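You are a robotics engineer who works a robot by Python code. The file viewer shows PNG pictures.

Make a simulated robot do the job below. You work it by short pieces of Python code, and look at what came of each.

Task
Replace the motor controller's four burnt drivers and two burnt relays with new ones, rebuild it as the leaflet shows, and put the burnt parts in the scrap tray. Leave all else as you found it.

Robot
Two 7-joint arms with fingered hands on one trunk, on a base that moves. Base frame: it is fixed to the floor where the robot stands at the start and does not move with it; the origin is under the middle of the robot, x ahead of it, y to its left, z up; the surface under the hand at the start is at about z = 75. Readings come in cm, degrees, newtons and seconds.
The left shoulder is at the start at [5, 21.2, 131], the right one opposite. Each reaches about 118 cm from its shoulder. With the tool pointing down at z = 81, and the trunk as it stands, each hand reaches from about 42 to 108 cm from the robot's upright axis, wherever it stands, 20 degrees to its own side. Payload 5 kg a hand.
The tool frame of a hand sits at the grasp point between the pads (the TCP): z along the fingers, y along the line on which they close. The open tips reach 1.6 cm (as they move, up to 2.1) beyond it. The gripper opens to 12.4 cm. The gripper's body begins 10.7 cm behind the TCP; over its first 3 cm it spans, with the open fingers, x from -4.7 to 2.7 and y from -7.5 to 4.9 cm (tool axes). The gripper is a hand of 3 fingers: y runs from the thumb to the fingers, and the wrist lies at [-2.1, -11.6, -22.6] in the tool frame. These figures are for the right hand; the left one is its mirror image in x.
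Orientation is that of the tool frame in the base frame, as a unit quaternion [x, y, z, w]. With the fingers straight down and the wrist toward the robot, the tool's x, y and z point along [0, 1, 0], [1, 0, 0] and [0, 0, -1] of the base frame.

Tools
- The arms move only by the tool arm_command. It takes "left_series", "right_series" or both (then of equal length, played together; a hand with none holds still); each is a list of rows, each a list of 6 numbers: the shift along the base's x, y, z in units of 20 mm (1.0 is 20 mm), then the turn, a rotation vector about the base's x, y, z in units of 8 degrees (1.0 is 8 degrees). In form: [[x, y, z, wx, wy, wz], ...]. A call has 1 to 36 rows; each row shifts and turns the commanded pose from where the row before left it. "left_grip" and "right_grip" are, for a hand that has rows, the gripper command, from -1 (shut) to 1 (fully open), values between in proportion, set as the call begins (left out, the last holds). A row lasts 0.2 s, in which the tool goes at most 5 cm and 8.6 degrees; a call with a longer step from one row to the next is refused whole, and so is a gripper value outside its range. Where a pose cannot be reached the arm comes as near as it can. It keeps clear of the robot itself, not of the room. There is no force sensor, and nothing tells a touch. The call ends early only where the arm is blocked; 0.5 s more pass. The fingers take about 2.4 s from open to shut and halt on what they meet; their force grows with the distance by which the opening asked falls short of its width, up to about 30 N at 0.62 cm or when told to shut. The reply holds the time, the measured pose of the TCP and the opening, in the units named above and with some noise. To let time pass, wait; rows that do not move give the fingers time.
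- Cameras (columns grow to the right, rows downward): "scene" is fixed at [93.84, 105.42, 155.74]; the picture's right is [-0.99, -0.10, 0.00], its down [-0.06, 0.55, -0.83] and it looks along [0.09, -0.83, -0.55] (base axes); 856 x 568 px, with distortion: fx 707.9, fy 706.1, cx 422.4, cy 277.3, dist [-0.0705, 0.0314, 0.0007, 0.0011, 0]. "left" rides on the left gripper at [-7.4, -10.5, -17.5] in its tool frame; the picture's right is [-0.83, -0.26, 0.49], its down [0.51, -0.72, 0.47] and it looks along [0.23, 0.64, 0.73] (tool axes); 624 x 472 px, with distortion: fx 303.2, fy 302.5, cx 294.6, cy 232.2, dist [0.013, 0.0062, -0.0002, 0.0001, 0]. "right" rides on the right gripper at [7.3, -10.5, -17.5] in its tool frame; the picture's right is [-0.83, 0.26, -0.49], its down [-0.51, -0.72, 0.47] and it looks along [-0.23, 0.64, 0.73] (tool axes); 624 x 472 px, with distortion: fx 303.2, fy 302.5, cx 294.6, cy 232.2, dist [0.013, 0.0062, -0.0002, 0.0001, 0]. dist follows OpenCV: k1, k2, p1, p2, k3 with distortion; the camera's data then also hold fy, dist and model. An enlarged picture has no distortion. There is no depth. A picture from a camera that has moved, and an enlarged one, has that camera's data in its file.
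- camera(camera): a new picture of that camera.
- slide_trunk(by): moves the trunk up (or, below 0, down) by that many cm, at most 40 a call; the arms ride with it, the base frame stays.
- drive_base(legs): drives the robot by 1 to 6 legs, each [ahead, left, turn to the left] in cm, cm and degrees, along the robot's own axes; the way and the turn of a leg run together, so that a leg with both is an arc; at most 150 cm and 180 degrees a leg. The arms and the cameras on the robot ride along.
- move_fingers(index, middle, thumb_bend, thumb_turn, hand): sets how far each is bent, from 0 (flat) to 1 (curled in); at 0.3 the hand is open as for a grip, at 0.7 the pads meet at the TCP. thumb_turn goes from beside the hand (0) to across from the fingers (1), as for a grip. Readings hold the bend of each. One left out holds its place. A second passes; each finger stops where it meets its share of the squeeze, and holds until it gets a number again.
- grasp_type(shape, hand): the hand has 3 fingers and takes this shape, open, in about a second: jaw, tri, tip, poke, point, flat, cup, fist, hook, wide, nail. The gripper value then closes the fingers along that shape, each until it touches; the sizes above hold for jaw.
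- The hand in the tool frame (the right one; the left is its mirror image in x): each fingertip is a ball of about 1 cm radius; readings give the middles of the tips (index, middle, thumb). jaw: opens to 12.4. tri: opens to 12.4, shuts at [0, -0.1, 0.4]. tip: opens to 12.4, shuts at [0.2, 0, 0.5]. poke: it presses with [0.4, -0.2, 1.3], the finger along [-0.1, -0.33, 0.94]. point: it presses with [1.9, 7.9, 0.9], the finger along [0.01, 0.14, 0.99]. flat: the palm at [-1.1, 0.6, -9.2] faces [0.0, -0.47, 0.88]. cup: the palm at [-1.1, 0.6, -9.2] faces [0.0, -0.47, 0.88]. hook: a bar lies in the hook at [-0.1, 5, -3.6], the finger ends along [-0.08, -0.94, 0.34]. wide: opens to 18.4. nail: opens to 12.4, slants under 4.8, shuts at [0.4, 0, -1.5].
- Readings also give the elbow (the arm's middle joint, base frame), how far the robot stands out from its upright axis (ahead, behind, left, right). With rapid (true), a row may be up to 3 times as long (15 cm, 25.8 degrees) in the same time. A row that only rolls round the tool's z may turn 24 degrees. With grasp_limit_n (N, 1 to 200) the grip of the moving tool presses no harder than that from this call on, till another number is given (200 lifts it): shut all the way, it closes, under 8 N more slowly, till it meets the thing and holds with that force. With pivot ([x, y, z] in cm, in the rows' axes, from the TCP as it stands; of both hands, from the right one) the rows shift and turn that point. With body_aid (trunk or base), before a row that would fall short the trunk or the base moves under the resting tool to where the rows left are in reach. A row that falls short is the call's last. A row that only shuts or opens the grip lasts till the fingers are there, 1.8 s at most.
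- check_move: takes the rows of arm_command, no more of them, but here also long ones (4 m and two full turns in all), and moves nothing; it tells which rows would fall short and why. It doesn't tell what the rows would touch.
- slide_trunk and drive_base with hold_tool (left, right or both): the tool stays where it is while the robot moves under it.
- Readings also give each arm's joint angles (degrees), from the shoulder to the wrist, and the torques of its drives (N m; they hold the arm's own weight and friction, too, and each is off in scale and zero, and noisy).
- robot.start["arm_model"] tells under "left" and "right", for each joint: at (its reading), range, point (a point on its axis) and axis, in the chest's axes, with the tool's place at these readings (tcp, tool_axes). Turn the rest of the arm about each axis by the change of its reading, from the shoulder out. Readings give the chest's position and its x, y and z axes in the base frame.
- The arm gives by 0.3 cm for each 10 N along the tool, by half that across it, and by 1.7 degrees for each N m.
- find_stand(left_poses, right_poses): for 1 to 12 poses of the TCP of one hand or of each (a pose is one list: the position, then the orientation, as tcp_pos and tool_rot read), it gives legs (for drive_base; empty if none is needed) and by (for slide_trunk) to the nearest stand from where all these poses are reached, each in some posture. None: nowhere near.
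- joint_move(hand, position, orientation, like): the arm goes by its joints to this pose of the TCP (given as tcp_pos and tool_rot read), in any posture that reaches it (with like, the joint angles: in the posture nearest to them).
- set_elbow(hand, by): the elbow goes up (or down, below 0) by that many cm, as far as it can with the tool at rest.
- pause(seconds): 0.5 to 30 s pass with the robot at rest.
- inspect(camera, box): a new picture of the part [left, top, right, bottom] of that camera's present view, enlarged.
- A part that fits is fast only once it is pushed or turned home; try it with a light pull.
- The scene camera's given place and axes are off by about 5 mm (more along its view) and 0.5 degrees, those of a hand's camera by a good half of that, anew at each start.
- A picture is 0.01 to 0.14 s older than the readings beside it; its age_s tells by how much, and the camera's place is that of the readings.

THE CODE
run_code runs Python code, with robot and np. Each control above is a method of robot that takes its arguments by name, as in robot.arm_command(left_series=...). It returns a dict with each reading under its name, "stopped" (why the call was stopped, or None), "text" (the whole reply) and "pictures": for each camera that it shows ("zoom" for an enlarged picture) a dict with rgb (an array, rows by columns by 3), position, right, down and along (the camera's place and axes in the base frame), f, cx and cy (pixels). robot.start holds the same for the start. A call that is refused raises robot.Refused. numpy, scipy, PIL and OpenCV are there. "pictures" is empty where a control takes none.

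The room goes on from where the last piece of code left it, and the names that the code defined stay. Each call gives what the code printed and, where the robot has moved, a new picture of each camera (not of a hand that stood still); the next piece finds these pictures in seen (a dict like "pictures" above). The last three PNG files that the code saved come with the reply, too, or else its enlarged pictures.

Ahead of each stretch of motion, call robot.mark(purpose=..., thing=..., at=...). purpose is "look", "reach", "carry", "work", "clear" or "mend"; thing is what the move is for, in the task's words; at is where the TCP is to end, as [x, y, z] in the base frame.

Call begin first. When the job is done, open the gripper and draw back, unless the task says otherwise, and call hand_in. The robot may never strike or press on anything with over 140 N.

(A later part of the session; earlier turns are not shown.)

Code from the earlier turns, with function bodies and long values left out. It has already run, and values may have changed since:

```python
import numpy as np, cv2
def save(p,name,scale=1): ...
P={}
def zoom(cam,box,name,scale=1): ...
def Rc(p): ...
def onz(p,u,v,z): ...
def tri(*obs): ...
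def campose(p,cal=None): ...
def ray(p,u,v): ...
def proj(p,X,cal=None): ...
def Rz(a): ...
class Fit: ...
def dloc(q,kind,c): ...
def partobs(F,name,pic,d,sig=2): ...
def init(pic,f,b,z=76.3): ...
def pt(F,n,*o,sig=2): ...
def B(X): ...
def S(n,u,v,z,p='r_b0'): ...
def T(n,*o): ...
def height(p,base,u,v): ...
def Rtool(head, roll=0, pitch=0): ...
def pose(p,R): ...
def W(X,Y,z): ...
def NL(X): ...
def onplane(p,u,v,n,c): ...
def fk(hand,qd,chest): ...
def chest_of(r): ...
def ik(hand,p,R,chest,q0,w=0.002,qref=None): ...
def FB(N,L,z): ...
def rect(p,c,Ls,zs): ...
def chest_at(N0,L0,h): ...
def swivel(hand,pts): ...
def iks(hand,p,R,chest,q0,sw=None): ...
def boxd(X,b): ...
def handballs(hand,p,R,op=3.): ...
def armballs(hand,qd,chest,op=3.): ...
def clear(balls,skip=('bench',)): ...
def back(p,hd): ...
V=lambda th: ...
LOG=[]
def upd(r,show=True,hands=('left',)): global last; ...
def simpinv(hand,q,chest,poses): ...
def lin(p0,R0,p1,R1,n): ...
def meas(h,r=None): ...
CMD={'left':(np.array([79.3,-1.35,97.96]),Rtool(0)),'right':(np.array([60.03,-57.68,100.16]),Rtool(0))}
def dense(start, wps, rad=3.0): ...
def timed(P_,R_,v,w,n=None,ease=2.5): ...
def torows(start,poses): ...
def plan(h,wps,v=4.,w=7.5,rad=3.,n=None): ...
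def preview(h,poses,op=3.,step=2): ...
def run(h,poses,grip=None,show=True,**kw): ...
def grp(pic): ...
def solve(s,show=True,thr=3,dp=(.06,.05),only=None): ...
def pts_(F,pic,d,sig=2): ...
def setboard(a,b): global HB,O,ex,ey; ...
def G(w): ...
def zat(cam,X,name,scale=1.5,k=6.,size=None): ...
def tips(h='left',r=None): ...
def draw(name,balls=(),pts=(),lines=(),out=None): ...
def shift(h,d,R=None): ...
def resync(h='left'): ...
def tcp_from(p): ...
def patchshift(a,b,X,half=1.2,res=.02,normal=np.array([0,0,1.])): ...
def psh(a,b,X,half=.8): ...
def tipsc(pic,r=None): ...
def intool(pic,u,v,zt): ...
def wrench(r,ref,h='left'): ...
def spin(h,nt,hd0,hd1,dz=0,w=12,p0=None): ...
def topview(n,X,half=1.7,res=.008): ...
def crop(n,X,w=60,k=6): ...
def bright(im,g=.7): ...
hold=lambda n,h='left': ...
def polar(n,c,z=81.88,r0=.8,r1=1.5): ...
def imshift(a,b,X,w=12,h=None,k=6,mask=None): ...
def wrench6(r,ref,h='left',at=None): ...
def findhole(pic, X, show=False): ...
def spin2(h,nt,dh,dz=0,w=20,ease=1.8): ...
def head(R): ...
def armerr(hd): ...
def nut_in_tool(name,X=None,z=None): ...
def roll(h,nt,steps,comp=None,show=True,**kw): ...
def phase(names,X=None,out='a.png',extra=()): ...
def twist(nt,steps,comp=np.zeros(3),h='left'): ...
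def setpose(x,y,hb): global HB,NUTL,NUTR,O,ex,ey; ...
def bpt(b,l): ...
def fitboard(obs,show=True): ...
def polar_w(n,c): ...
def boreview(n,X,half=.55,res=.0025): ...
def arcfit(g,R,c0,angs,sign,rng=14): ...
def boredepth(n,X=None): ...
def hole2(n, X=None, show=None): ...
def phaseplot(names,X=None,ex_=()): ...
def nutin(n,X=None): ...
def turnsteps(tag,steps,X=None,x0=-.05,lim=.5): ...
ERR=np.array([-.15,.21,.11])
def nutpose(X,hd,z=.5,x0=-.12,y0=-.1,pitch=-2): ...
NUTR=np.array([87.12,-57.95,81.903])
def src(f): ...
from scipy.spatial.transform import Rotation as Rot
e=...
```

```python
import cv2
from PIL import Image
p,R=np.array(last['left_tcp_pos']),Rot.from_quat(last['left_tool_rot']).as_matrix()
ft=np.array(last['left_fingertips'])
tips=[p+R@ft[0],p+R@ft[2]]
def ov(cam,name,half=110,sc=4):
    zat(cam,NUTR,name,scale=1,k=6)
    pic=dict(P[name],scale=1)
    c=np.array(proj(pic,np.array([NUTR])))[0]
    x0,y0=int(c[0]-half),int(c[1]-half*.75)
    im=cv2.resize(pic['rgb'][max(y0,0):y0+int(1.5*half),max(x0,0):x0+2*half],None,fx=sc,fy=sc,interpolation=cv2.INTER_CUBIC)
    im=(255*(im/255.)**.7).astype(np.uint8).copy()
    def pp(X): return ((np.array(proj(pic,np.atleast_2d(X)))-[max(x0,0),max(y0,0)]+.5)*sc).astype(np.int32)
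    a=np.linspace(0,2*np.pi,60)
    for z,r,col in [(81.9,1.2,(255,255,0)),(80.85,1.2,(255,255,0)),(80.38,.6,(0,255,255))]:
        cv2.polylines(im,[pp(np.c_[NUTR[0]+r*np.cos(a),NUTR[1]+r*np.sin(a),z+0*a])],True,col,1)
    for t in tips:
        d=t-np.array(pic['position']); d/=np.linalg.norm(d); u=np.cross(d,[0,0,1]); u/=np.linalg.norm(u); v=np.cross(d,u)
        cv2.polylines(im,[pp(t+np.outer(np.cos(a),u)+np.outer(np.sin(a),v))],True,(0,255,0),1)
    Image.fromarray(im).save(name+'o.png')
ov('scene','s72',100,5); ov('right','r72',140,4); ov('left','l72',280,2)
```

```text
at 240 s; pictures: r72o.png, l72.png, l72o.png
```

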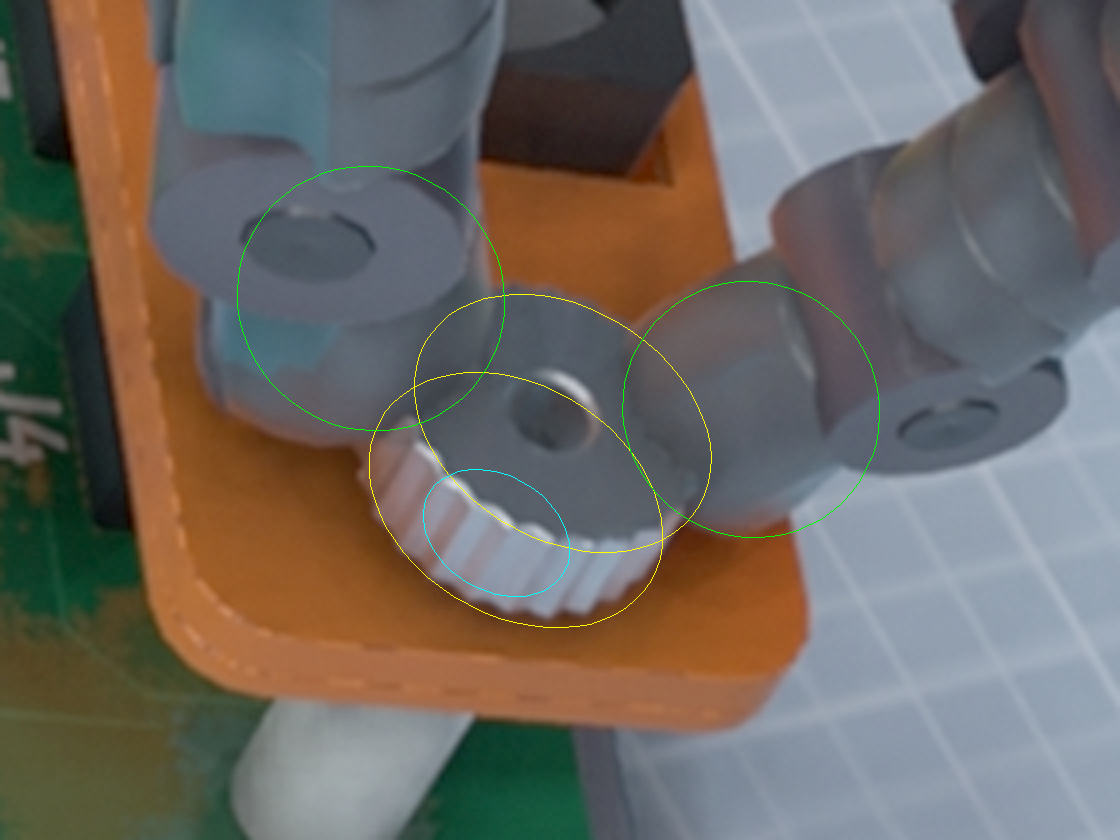

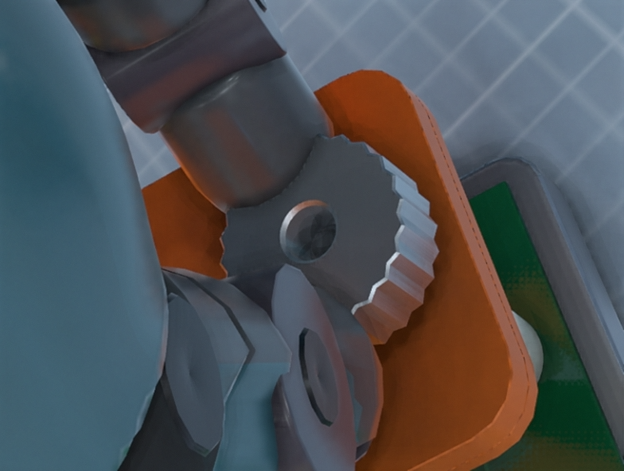

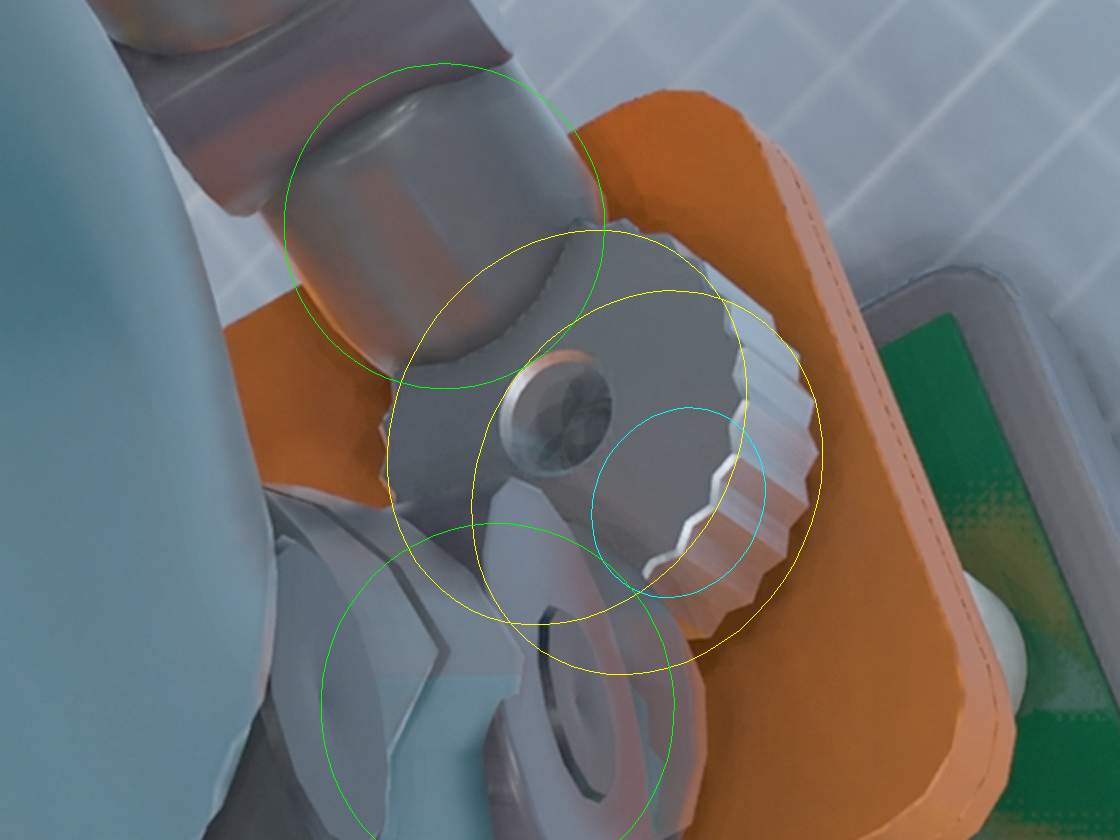

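```python
print(CMD['left'][0], ERR, G(3.0))
tp=nutpose(NUTR,-105,z=0.62,x0=-0.1,y0=-0.1,pitch=0)
print(tp[0])
robot.mark(purpose='reach',thing='right thumb nut',at=[float(v) for v in tp[0]])
c0=CMD['left']
mid=(np.array([c0[0][0],c0[0][1],tp[0][2]]),c0[1])
poses=[mid]*3
CMDsave=CMD['left']
CMD['left']=mid; rest=plan('left',[tp]); CMD['left']=CMDsave
print(len(rest))
r=run('left',poses+rest,grip=G(3.1),grasp_limit_n=6)
nutin('l73_a'); boredepth('l73_a'); phaseplot(['l71_0','l71_1','l73_a'])
print(last['left_elbow'])
```

```text
[ 87.384 -58.1    82.173] [-0.15  0.21  0.11] -0.5161290322580645
[ 87.341 -58.282  82.413]
8
t 242.7 stopped None | chest [22.72, -0.96, 131.56] [20.2, 0.93, -41.4]
  left [87.1, -58.12, 82.53] [0.991, -0.134, -0.001, -0.001] w 3.01 tip bend [0.58, 0.93, 0.6, 1.0] 
   tips [[-0.13, 2.59, 0.47], [1.29, -0.5, -5.66], [0.06, -2.7, 0.44]] 
   q [89.9, 18.3, -83.8, 52.7, 98.4, -47.3, -40.4] elbow [78.9, -6.51, 114.7] 
   tq [54.3, 2.38, 16.59, 4.58, 0.48, -0.22, 0.01]
  err [-0.24  0.16  0.12] [ 0.13  0.1  -0.4 ] 
   nut in tool: cam [ 0.02 -0.05  0.6 ] readings [-0.02 -0.17  0.63]
l73_a rise cm -0.005
[78.9, -6.51, 114.7]
at 243 s; pictures: scene, left, l73_a.png, a.png
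```

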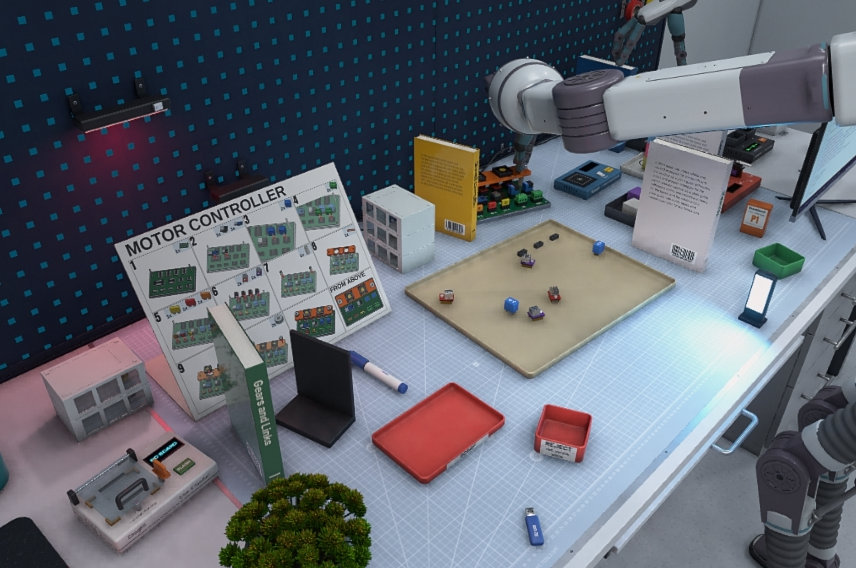

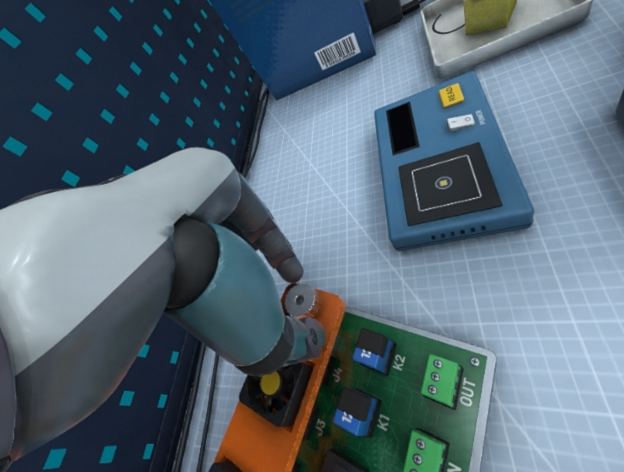

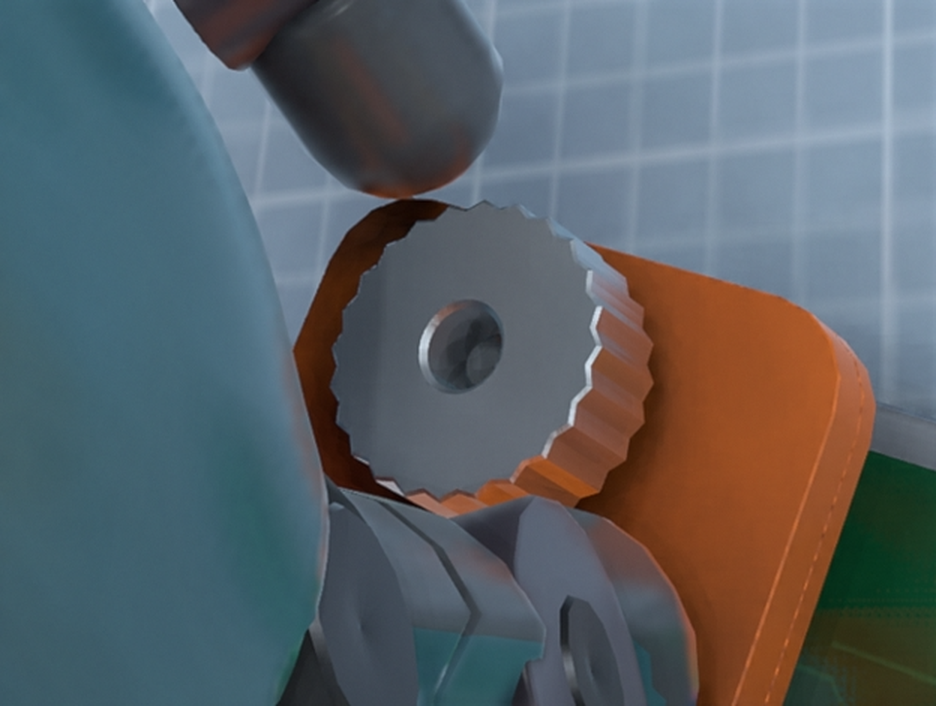

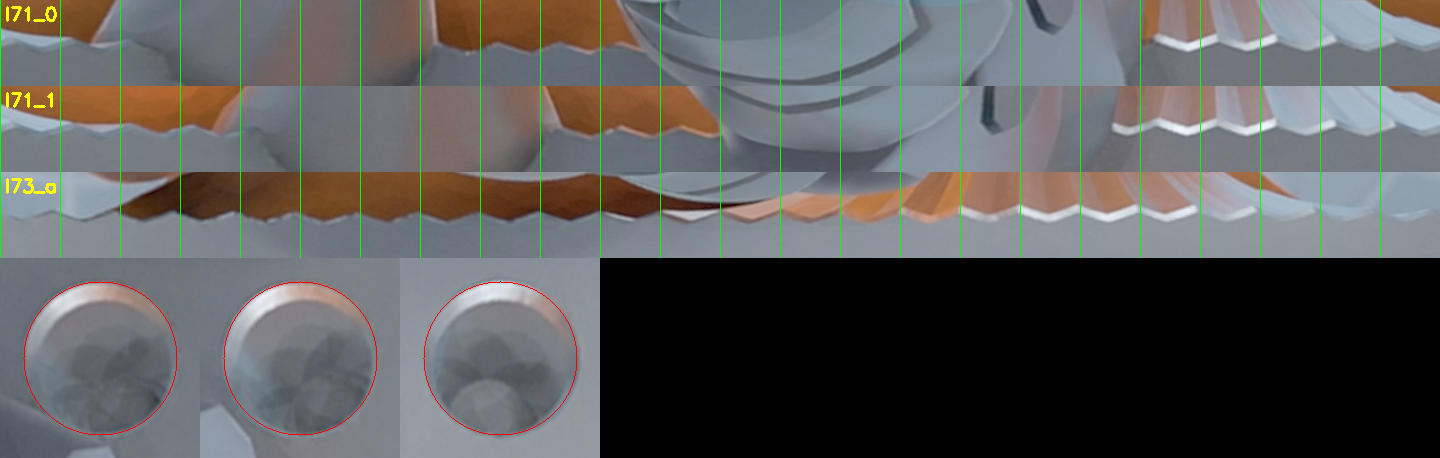

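```python
robot.mark(purpose='work',thing='right thumb nut',at=[87.2,-58.1,82.53])
r=run('left',[shift('left',[0.08,-0.02,0])],grip=-1,grasp_limit_n=6,show=False)
print(r['t'],r['left_grip_width'],r['left_fingertips'])
r=run('left',hold(8),show=False)
print(r['t'],r['left_grip_width'],r['left_fingertips'],r['left_tcp_pos'])
nutin('l73_s')
turnsteps('l73',[8,8,8,8])
phaseplot(['l73_a','l73_s']+[n for n in ['l73_%d'%i for i in range(4)] if n in P])
```

```text
err [-0.16  0.15  0.09] [ 0.01  0.11 -0.29] 
244.0 2.17 [[-0.24, 1.95, 0.54], [1.34, -0.48, -6.36], [0.02, -2.2, 0.33]]
  err [-0.16  0.14  0.08] [ 0.01  0.11 -0.29] 
245.7 2.15 [[-0.24, 1.95, 0.54], [1.36, -0.26, -7.26], [0.02, -2.2, 0.33]] [87.26, -58.16, 82.49]
   nut in tool: cam [-0.08 -0.07  0.56] readings [-0.19 -0.17  0.59]
  err [-0.17  0.06  0.04] [0.24 0.1  0.12] 
246.4 [87.25, -58.24, 82.45] 2.12 [[-0.24, 1.95, 0.54], [1.36, -0.26, -7.26], [0.02, -2.2, 0.33]]
   nut in tool: cam [-0.12 -0.04  0.65] readings [-0.16 -0.27  0.55]
  err [-0.14  0.04  0.02] [ 0.23  0.23 -0.08] 
247.2 [87.28, -58.25, 82.43] 1.99 [[-0.24, 1.84, 0.48], [1.3, -0.35, -6.6], [-0.02, -2.11, 0.42]]
   nut in tool: cam [-0.16 -0.1   0.58] readings [-0.15 -0.3   0.53]
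  err [-0.01  0.2   0.08] [-0.1  -0.24 -0.05] 
247.8 [87.3, -58.08, 82.49] 1.85 [[-0.2, 1.7, 0.45], [1.24, -0.36, -6.67], [-0.03, -2.09, 0.25]]
   nut in tool: cam [-0.01 -0.06  0.66] readings [-0.16 -0.16  0.59]
  err [-0.26  0.06  0.08] [-0.15  0.21 -0.2 ] 
248.5 [87.05, -58.22, 82.49] 1.74 [[-0.15, 1.59, 0.6], [1.28, -0.27, -6.96], [0.18, -2.11, 0.32]]
   nut in tool: cam [ 0.12 -0.04  0.67] readings [ 0.15 -0.24  0.59]
at 248 s; pictures: scene, left, l73_2.png, l73_3.png, a.png
```

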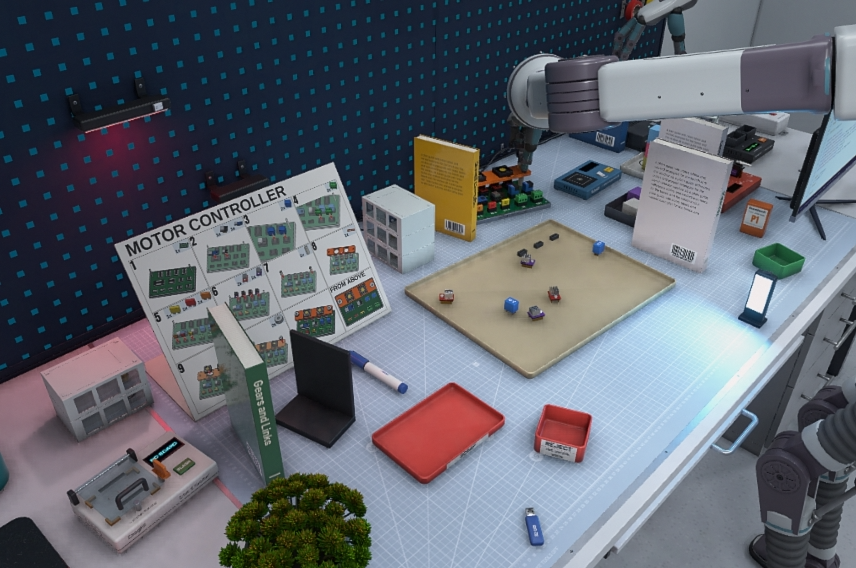

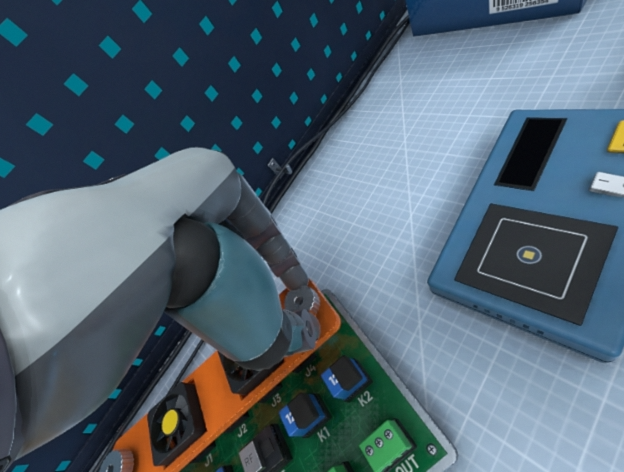

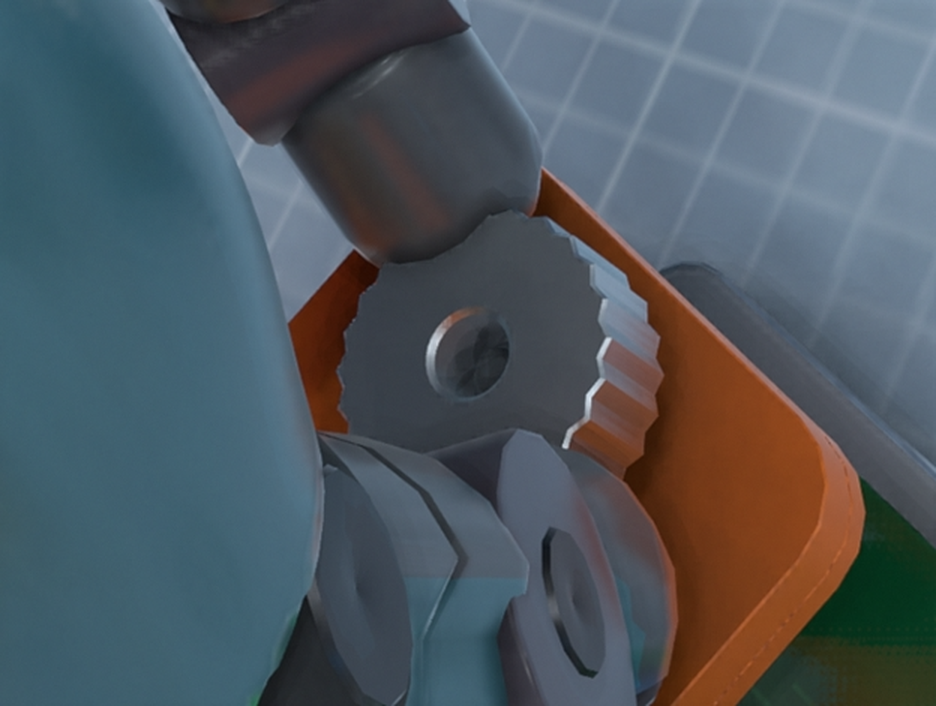

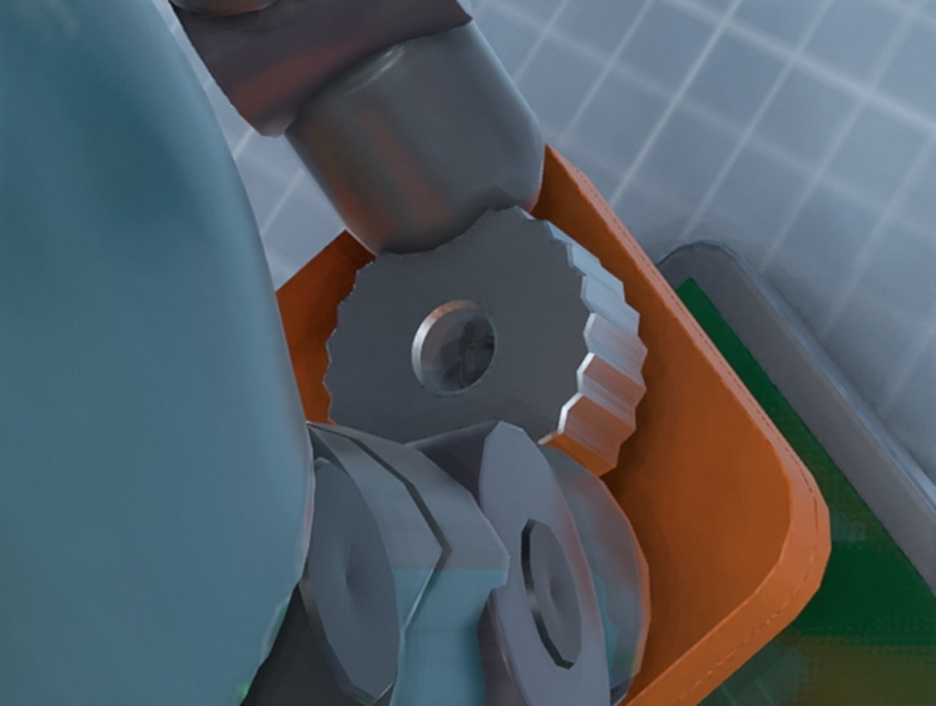

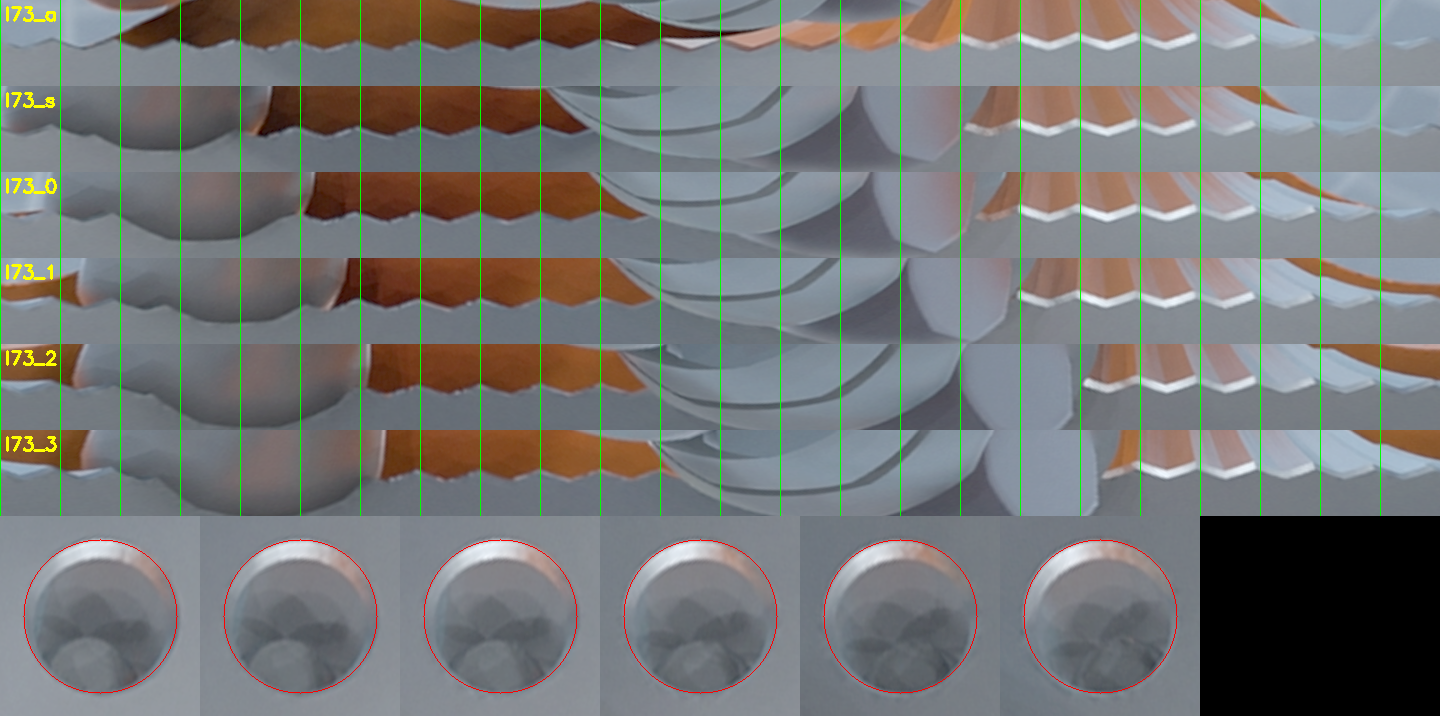

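```python
from scipy.ndimage import gaussian_filter
def enh(n):
    h=hole2(n); im=topview(n,h,1.35,.005).astype(float)
    g=np.log(im.mean(2)+5); d=gaussian_filter(g,2.5)-gaussian_filter(g,14)
    return np.clip(128+d*2500,0,255).astype(np.uint8)
ims=[enh(n) for n in ['l73_a','l66_a','l63_a']]
Image.fromarray(np.hstack(ims)).save('a.png')
```

```text
at 248 s; pictures: a.png
```

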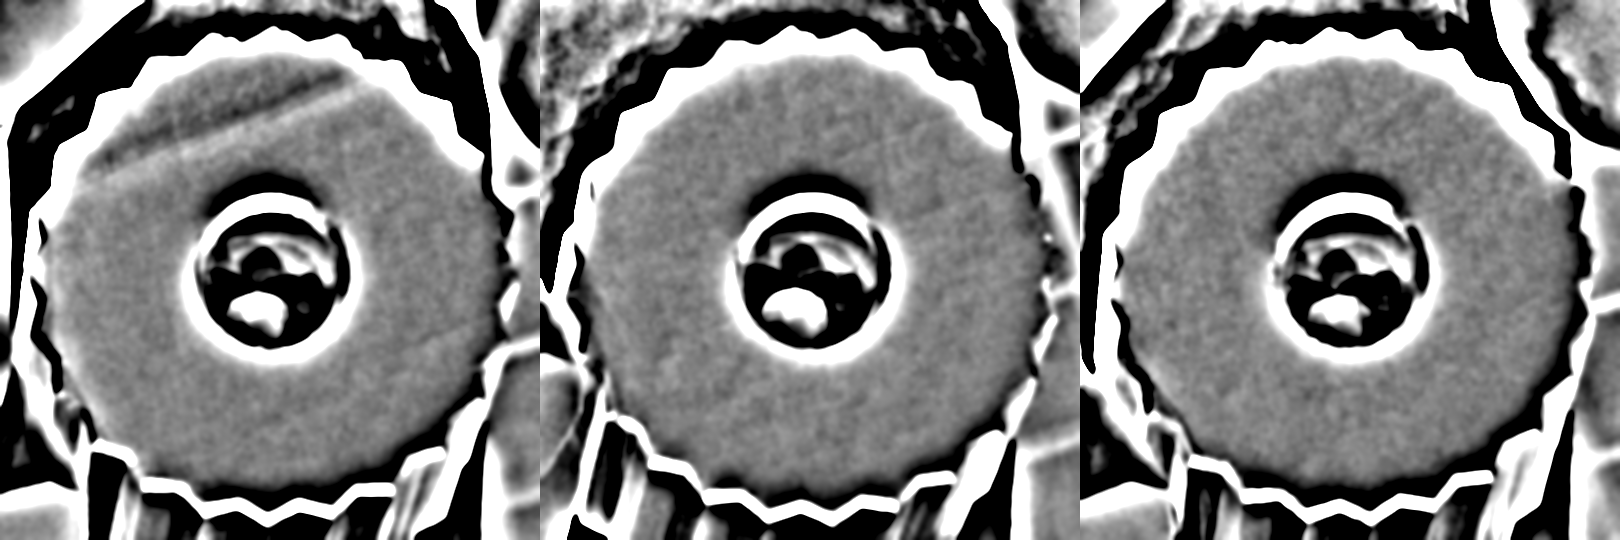

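```python
import os,time
def avgpic(name,X=None,N=30,cam='left'):
    X=NUTR if X is None else X
    pic=robot.camera(camera=cam)['pictures'][cam]
    c=np.array(proj(dict(pic,scale=1,cam=cam),np.array([X])))[0]
    w,h=pic['rgb'].shape[1]/12,pic['rgb'].shape[0]/12
    box=[int(round(c[0]-w)),int(round(c[1]-h)),int(round(c[0]+w)),int(round(c[1]+h))]
    acc=None
    for i in range(N):
        z=robot.inspect(camera=cam,box=box)['pictures']['zoom']
        acc=z['rgb'].astype(float) if acc is None else acc+z['rgb']
    z=dict(z); z['rgb']=(acc/N).astype(np.float32); z['scale']=1; z['cam']='zoom'
    P[name]=z
t0=time.time()
print({k:(v if k!='rgb' else v.shape) for k,v in P['l73_3'].items()})
avgpic('av1',N=24); print(time.time()-t0)
g=np.log(P['av1']['rgb'].mean(2)+5); d=gaussian_filter(g,1.2)-gaussian_filter(g,8)
Image.fromarray(cv2.resize(np.clip(128+d*5000,0,255).astype(np.uint8),None,fx=2,fy=2)).save('a.png')
```

```text
{'position': array([ 77.25, -50.15, 100.04]), 'right': array([-0.872,  0.011, -0.49 ]), 'down': array([ 0.277,  0.836, -0.473]), 'along': array([ 0.404, -0.548, -0.732]), 'f': 1807.1, 'cx': 279.7, 'cy': -178.1, 'age_s': 0.034, 'rgb': (471, 624, 3), 'scale': 1.5, 'cam': 'left'}
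9.324882507324219
at 248 s; pictures: a.png
```

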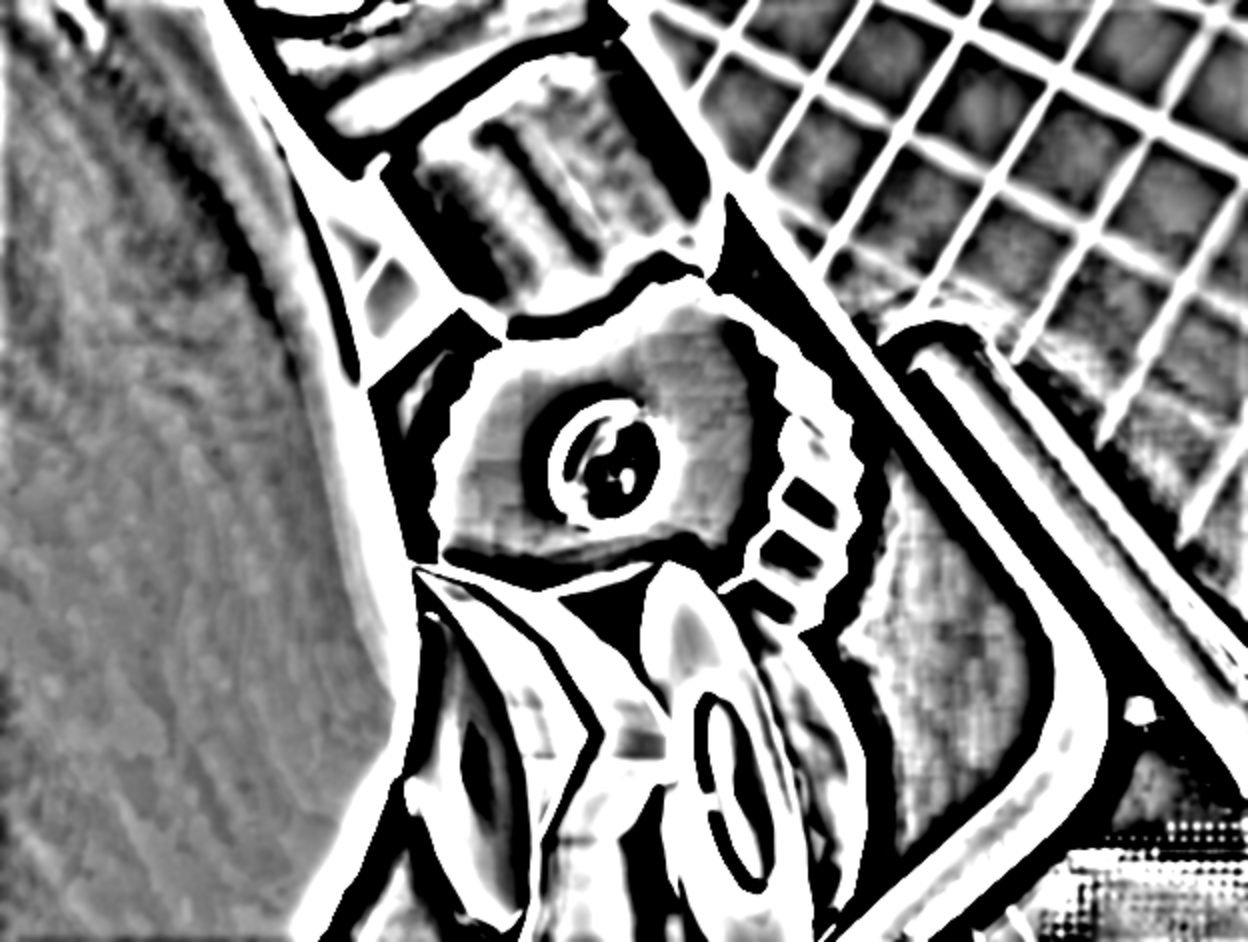

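```python
def topf(n,X,half=1.2,res=.006):
    p=dict(P[n],scale=1); g=np.arange(-half,half,res); xx,yy=np.meshgrid(g,g)
    pts=np.c_[X[0]+xx.ravel(),X[1]-yy.ravel(),X[2]+0*xx.ravel()]
    uv=np.array(proj(p,pts)).astype(np.float32).reshape(len(g),len(g),2)
    return cv2.remap(p['rgb'].astype(np.float32),uv[...,0],uv[...,1],cv2.INTER_CUBIC),xx,-yy
def brush(n,X=None,ret=False,h=None):
    if h is None:
        if P[n]['rgb'].dtype!=np.uint8:
            P['_t']=dict(P[n],rgb=P[n]['rgb'].astype(np.uint8),cam=P[n].get('cam')); h=hole2('_t',X)
        else: h=hole2(n,X)
    im,xx,yy=topf(n,h); g=np.log(im.mean(2)+5); rr=np.hypot(xx,yy)
    m=(rr>.42)&(rr<1.02)
    gs=gaussian_filter(g,3); gm=np.hypot(*np.gradient(gs))
    from scipy.ndimage import binary_dilation
    m&=~binary_dilation(gm>0.004,iterations=8); med=np.median(gs[m]); m&=abs(gs-med)<.2
    mf=m.astype(float); lo=gaussian_filter(g*mf,6)/(gaussian_filter(mf,6)+1e-6)
    d=(g-lo)*mf; d=np.clip(d,-3*d[m].std(),3*d[m].std())
    A=np.arange(0,180,1.); S=[]
    for a in A:
        s=(-xx*np.sin(np.radians(a))+yy*np.cos(np.radians(a)))[m]; k=((s+1.3)/.008).astype(int)
        su=np.bincount(k,d[m],400); c=np.bincount(k,None,400); S.append((su**2/np.maximum(c,1)).sum())
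    S=np.array(S); z=(S-np.median(S))/(1.48*np.median(abs(S-np.median(S))))
    o=np.argsort(-z); a1=A[o[0]]; o2=[i for i in o if abs((A[i]-a1+90)%180-90)>6][0]
    out='%s brush %.0f (z %.1f) next %.0f (z %.1f)'%(n,a1,z[o[0]],A[o2],z[o2])
    if ret: return out,np.clip(128+gaussian_filter(d,1)*12000,0,255).astype(np.uint8),z
    return out
o,im,z=brush('av1',ret=True); print(o)
ims=[im]
for n in ['l73_a','l66_a','l63_a']:
    o,im,z=brush(n,ret=True); print(o); ims.append(im)
Image.fromarray(np.hstack(ims)).save('a.png')
```

```text
Traceback (most recent call last):
  File "code49", line 3, in findhole
    tv=cv2.cvtColor(topview(pic,X,.9,.01),cv2.COLOR_RGB2GRAY).astype(np.float32); gx,gy=cv2.Sobel(cv2.GaussianBlur(tv,(0,0),1.5),-1,1,0),cv2.Sobel(cv2.GaussianBlur(tv,(0,0),1.5),-1,0,1)
                    ~~~~~~~^^^^^^^^^^^^^^
  File "code35", line 3, in topview
    p=dict(P[n],scale=1); uv=proj(p,pts).astype(np.float32)
                             ~~~~^^^^^^^
  File "code9", line 16, in proj
    o,R=campose(p,cal); X=np.atleast_2d(X);c=(X-o)@R.T
        ~~~~~~~^^^^^^^
  File "code9", line 4, in campose
    c=(cal or CAL)[p['cam']]; R=Rc(p)
      ~~~~~~~~~~~~^^^^^^^^^^
KeyError: 'zoom'
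at 248 s; pictures: none, as the robot has not moved
```

```python
P['av1']['cam']='left'
def avgpic(name,X=None,N=24,cam='left',k=6.):
    X=NUTR if X is None else X
    pic=robot.camera(camera=cam)['pictures'][cam]
    c=np.array(proj(dict(pic,scale=1,cam=cam),np.array([X])))[0]
    H,Wd=pic['rgb'].shape[:2]; w,h=Wd/2/k,H/2/k
    c=np.clip(c,[w,h],[Wd-w,H-h])
    box=[int(round(c[0]-w)),int(round(c[1]-h)),int(round(c[0]+w)),int(round(c[1]+h))]
    zs=[robot.inspect(camera=cam,box=box)['pictures']['zoom'] for i in range(N)]
    z=dict(zs[-1]); z['rgb']=np.mean([s['rgb'] for s in zs],0).astype(np.float32); z['scale']=1; z['cam']=cam
    P[name]=z
o,im,z=brush('av1',ret=True); print(o)
ims=[im]
for n in ['l73_a','l66_a','l63_a']:
    o,im,z=brush(n,ret=True); print(o); ims.append(im)
Image.fromarray(np.hstack(ims)).save('a.png')
```

```text
av1 brush 169 (z 4.1) next 162 (z 2.6)
l73_a brush 57 (z 2.8) next 137 (z 2.7)
l66_a brush 53 (z 4.1) next 63 (z 1.8)
l63_a brush 63 (z 3.0) next 96 (z 1.7)
at 248 s; pictures: a.png
```

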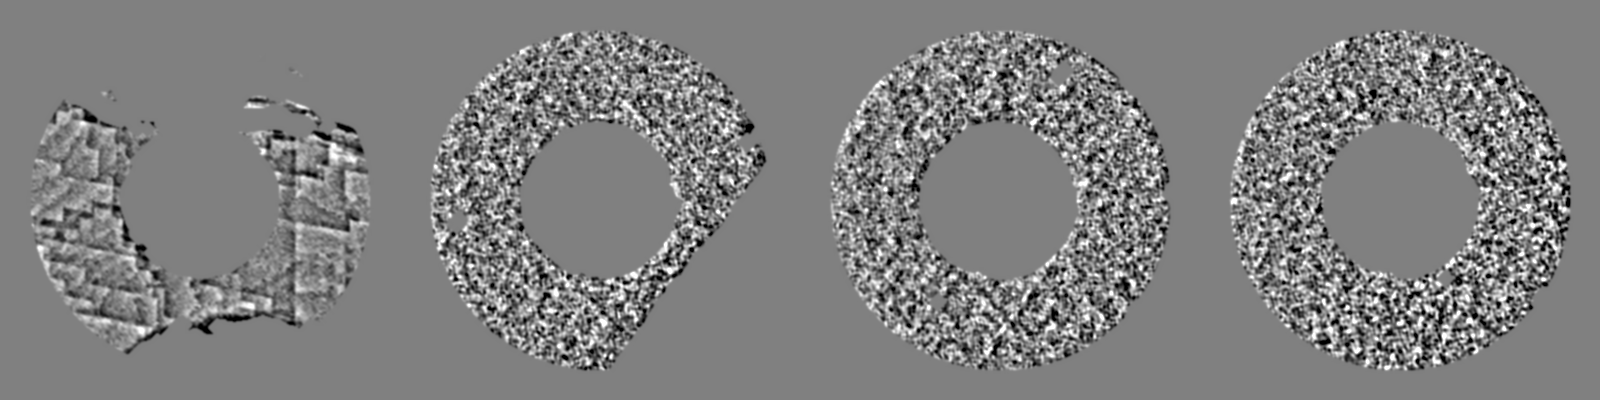

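```python
robot.mark(purpose='work',thing='right thumb nut',at=[87.2,-58.1,82.5])
r=robot.move_fingers(thumb_turn=0.94,hand='left'); upd(r)
print(r['t'],r['left_tcp_pos'],r['left_grip_width'],r['left_bend'],r['left_fingertips'],r['left_shape'])
nutin('l74_a'); phaseplot(['l73_3','l74_a'])
```

```text
t 249.3 stopped None | chest [22.74, -0.96, 131.54] [20.2, 0.93, -41.4]
  left [87.0, -58.24, 82.49] [0.989, 0.145, -0.001, 0.001] w 2.3 fingers bend [0.65, 1.0, 0.63, 1.0] 
   tips [[-0.15, 1.59, 0.6], [1.28, -0.27, -6.96], [-0.25, -2.14, 0.23]] 
   q [95.2, 21.9, -97.1, 66.5, 67.5, -37.6, 23.4] elbow [80.95, -4.2, 118.6] 
   tq [53.86, 2.79, 18.64, 1.92, -0.58, 0.22, 0.08]
249.3 [87.0, -58.24, 82.49] 2.3 [0.65, 1.0, 0.63, 1.0] [[-0.15, 1.59, 0.6], [1.28, -0.27, -6.96], [-0.25, -2.14, 0.23]] fingers
   nut in tool: cam [ 0.13 -0.12  0.55] readings [ 0.2  -0.24  0.59]
at 249 s; pictures: scene, left, l74_a.png, a.png
```

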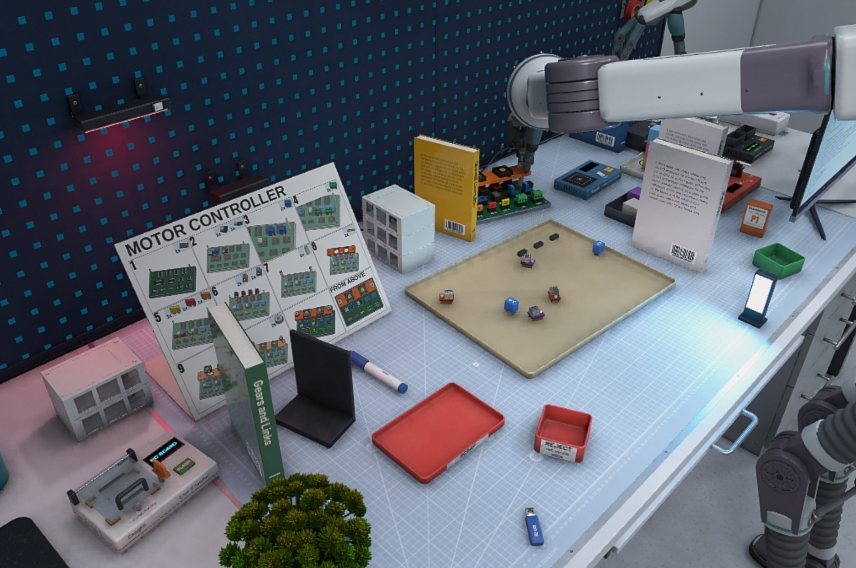

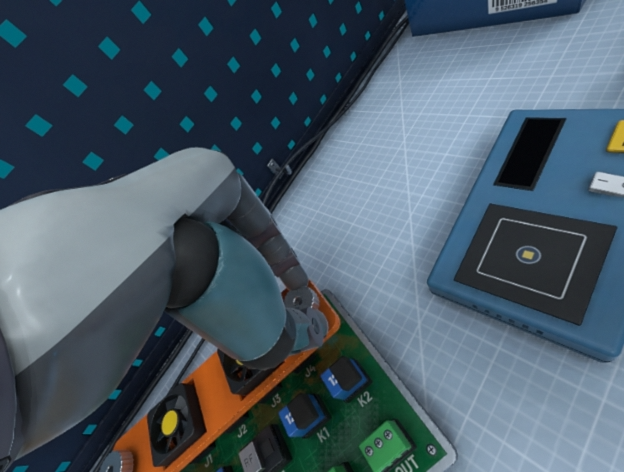

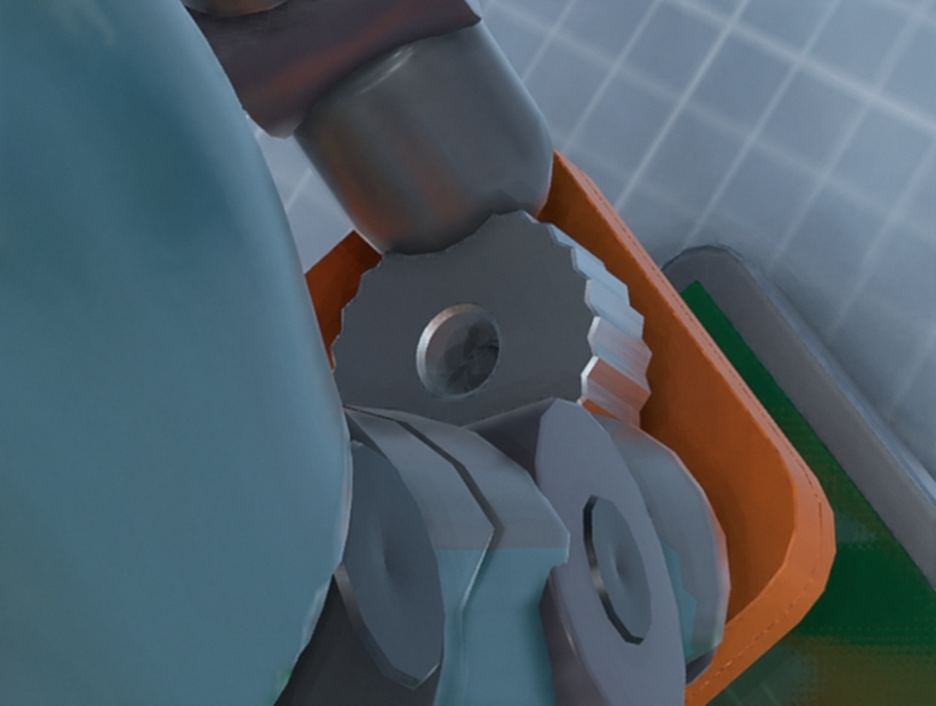

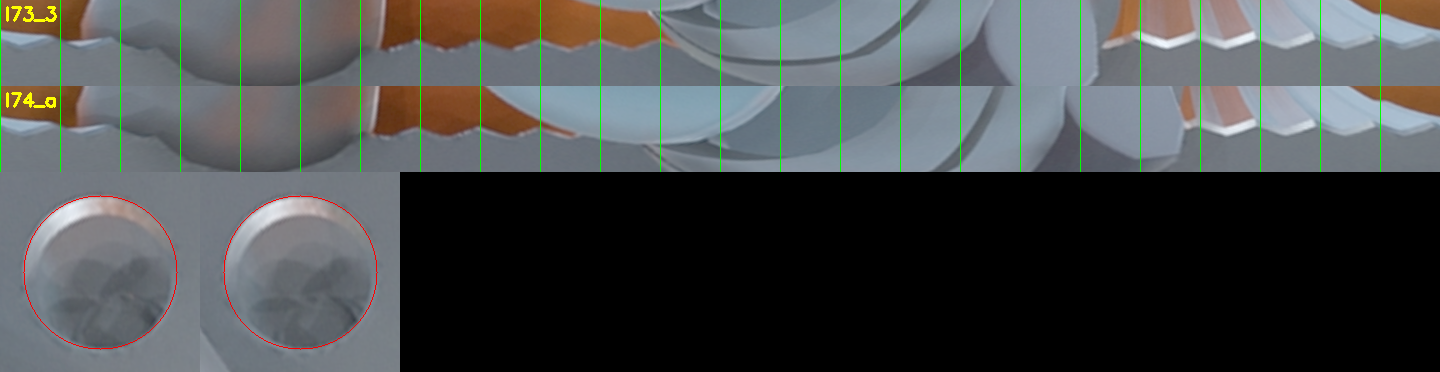

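```python
Rn=CMD['left'][1]
r=run('left',[shift('left',Rn[:,0]*0.36+np.array([0,0,-0.12]))],grasp_limit_n=12,show=False)
print(r['t'],r['left_tcp_pos'],r['left_grip_width'],r['left_bend'],r['left_fingertips'],r['left_shape'])
r=robot.move_fingers(index=0.72,thumb_bend=0.72,thumb_turn=0.93,hand='left'); upd(r)
nutin('l74_b'); phaseplot(['l74_a','l74_b'])
```

```text
err [-0.39 -0.05  0.09] [-0.13  0.1  -0.32] 
249.9 [87.27, -58.22, 82.38] 2.33 [0.65, 1.0, 0.62, 0.97] [[-0.28, 1.57, 0.54], [1.28, -0.27, -6.96], [-1.01, -2.16, 0.25]] fingers
t 251.2 stopped None | chest [22.72, -0.99, 131.55] [20.2, 0.93, -41.4]
  left [87.4, -58.34, 82.55] [0.989, 0.145, -0.001, 0.0] w 1.81 fingers bend [0.69, 1.0, 0.67, 0.97] 
   tips [[-0.6, 1.26, 0.48], [1.31, -0.36, -7.1], [-1.03, -2.11, 0.5]] 
   q [95.2, 21.9, -97.0, 65.9, 68.0, -37.5, 22.7] elbow [80.75, -4.5, 118.59] 
   tq [50.63, 5.09, 16.14, 1.37, -0.46, -0.85, -0.12]
   nut in tool: cam [-0.16 -0.26  0.66] readings [-0.15 -0.45  0.65]
at 251 s; pictures: scene, left, l74_b.png, a.png
```

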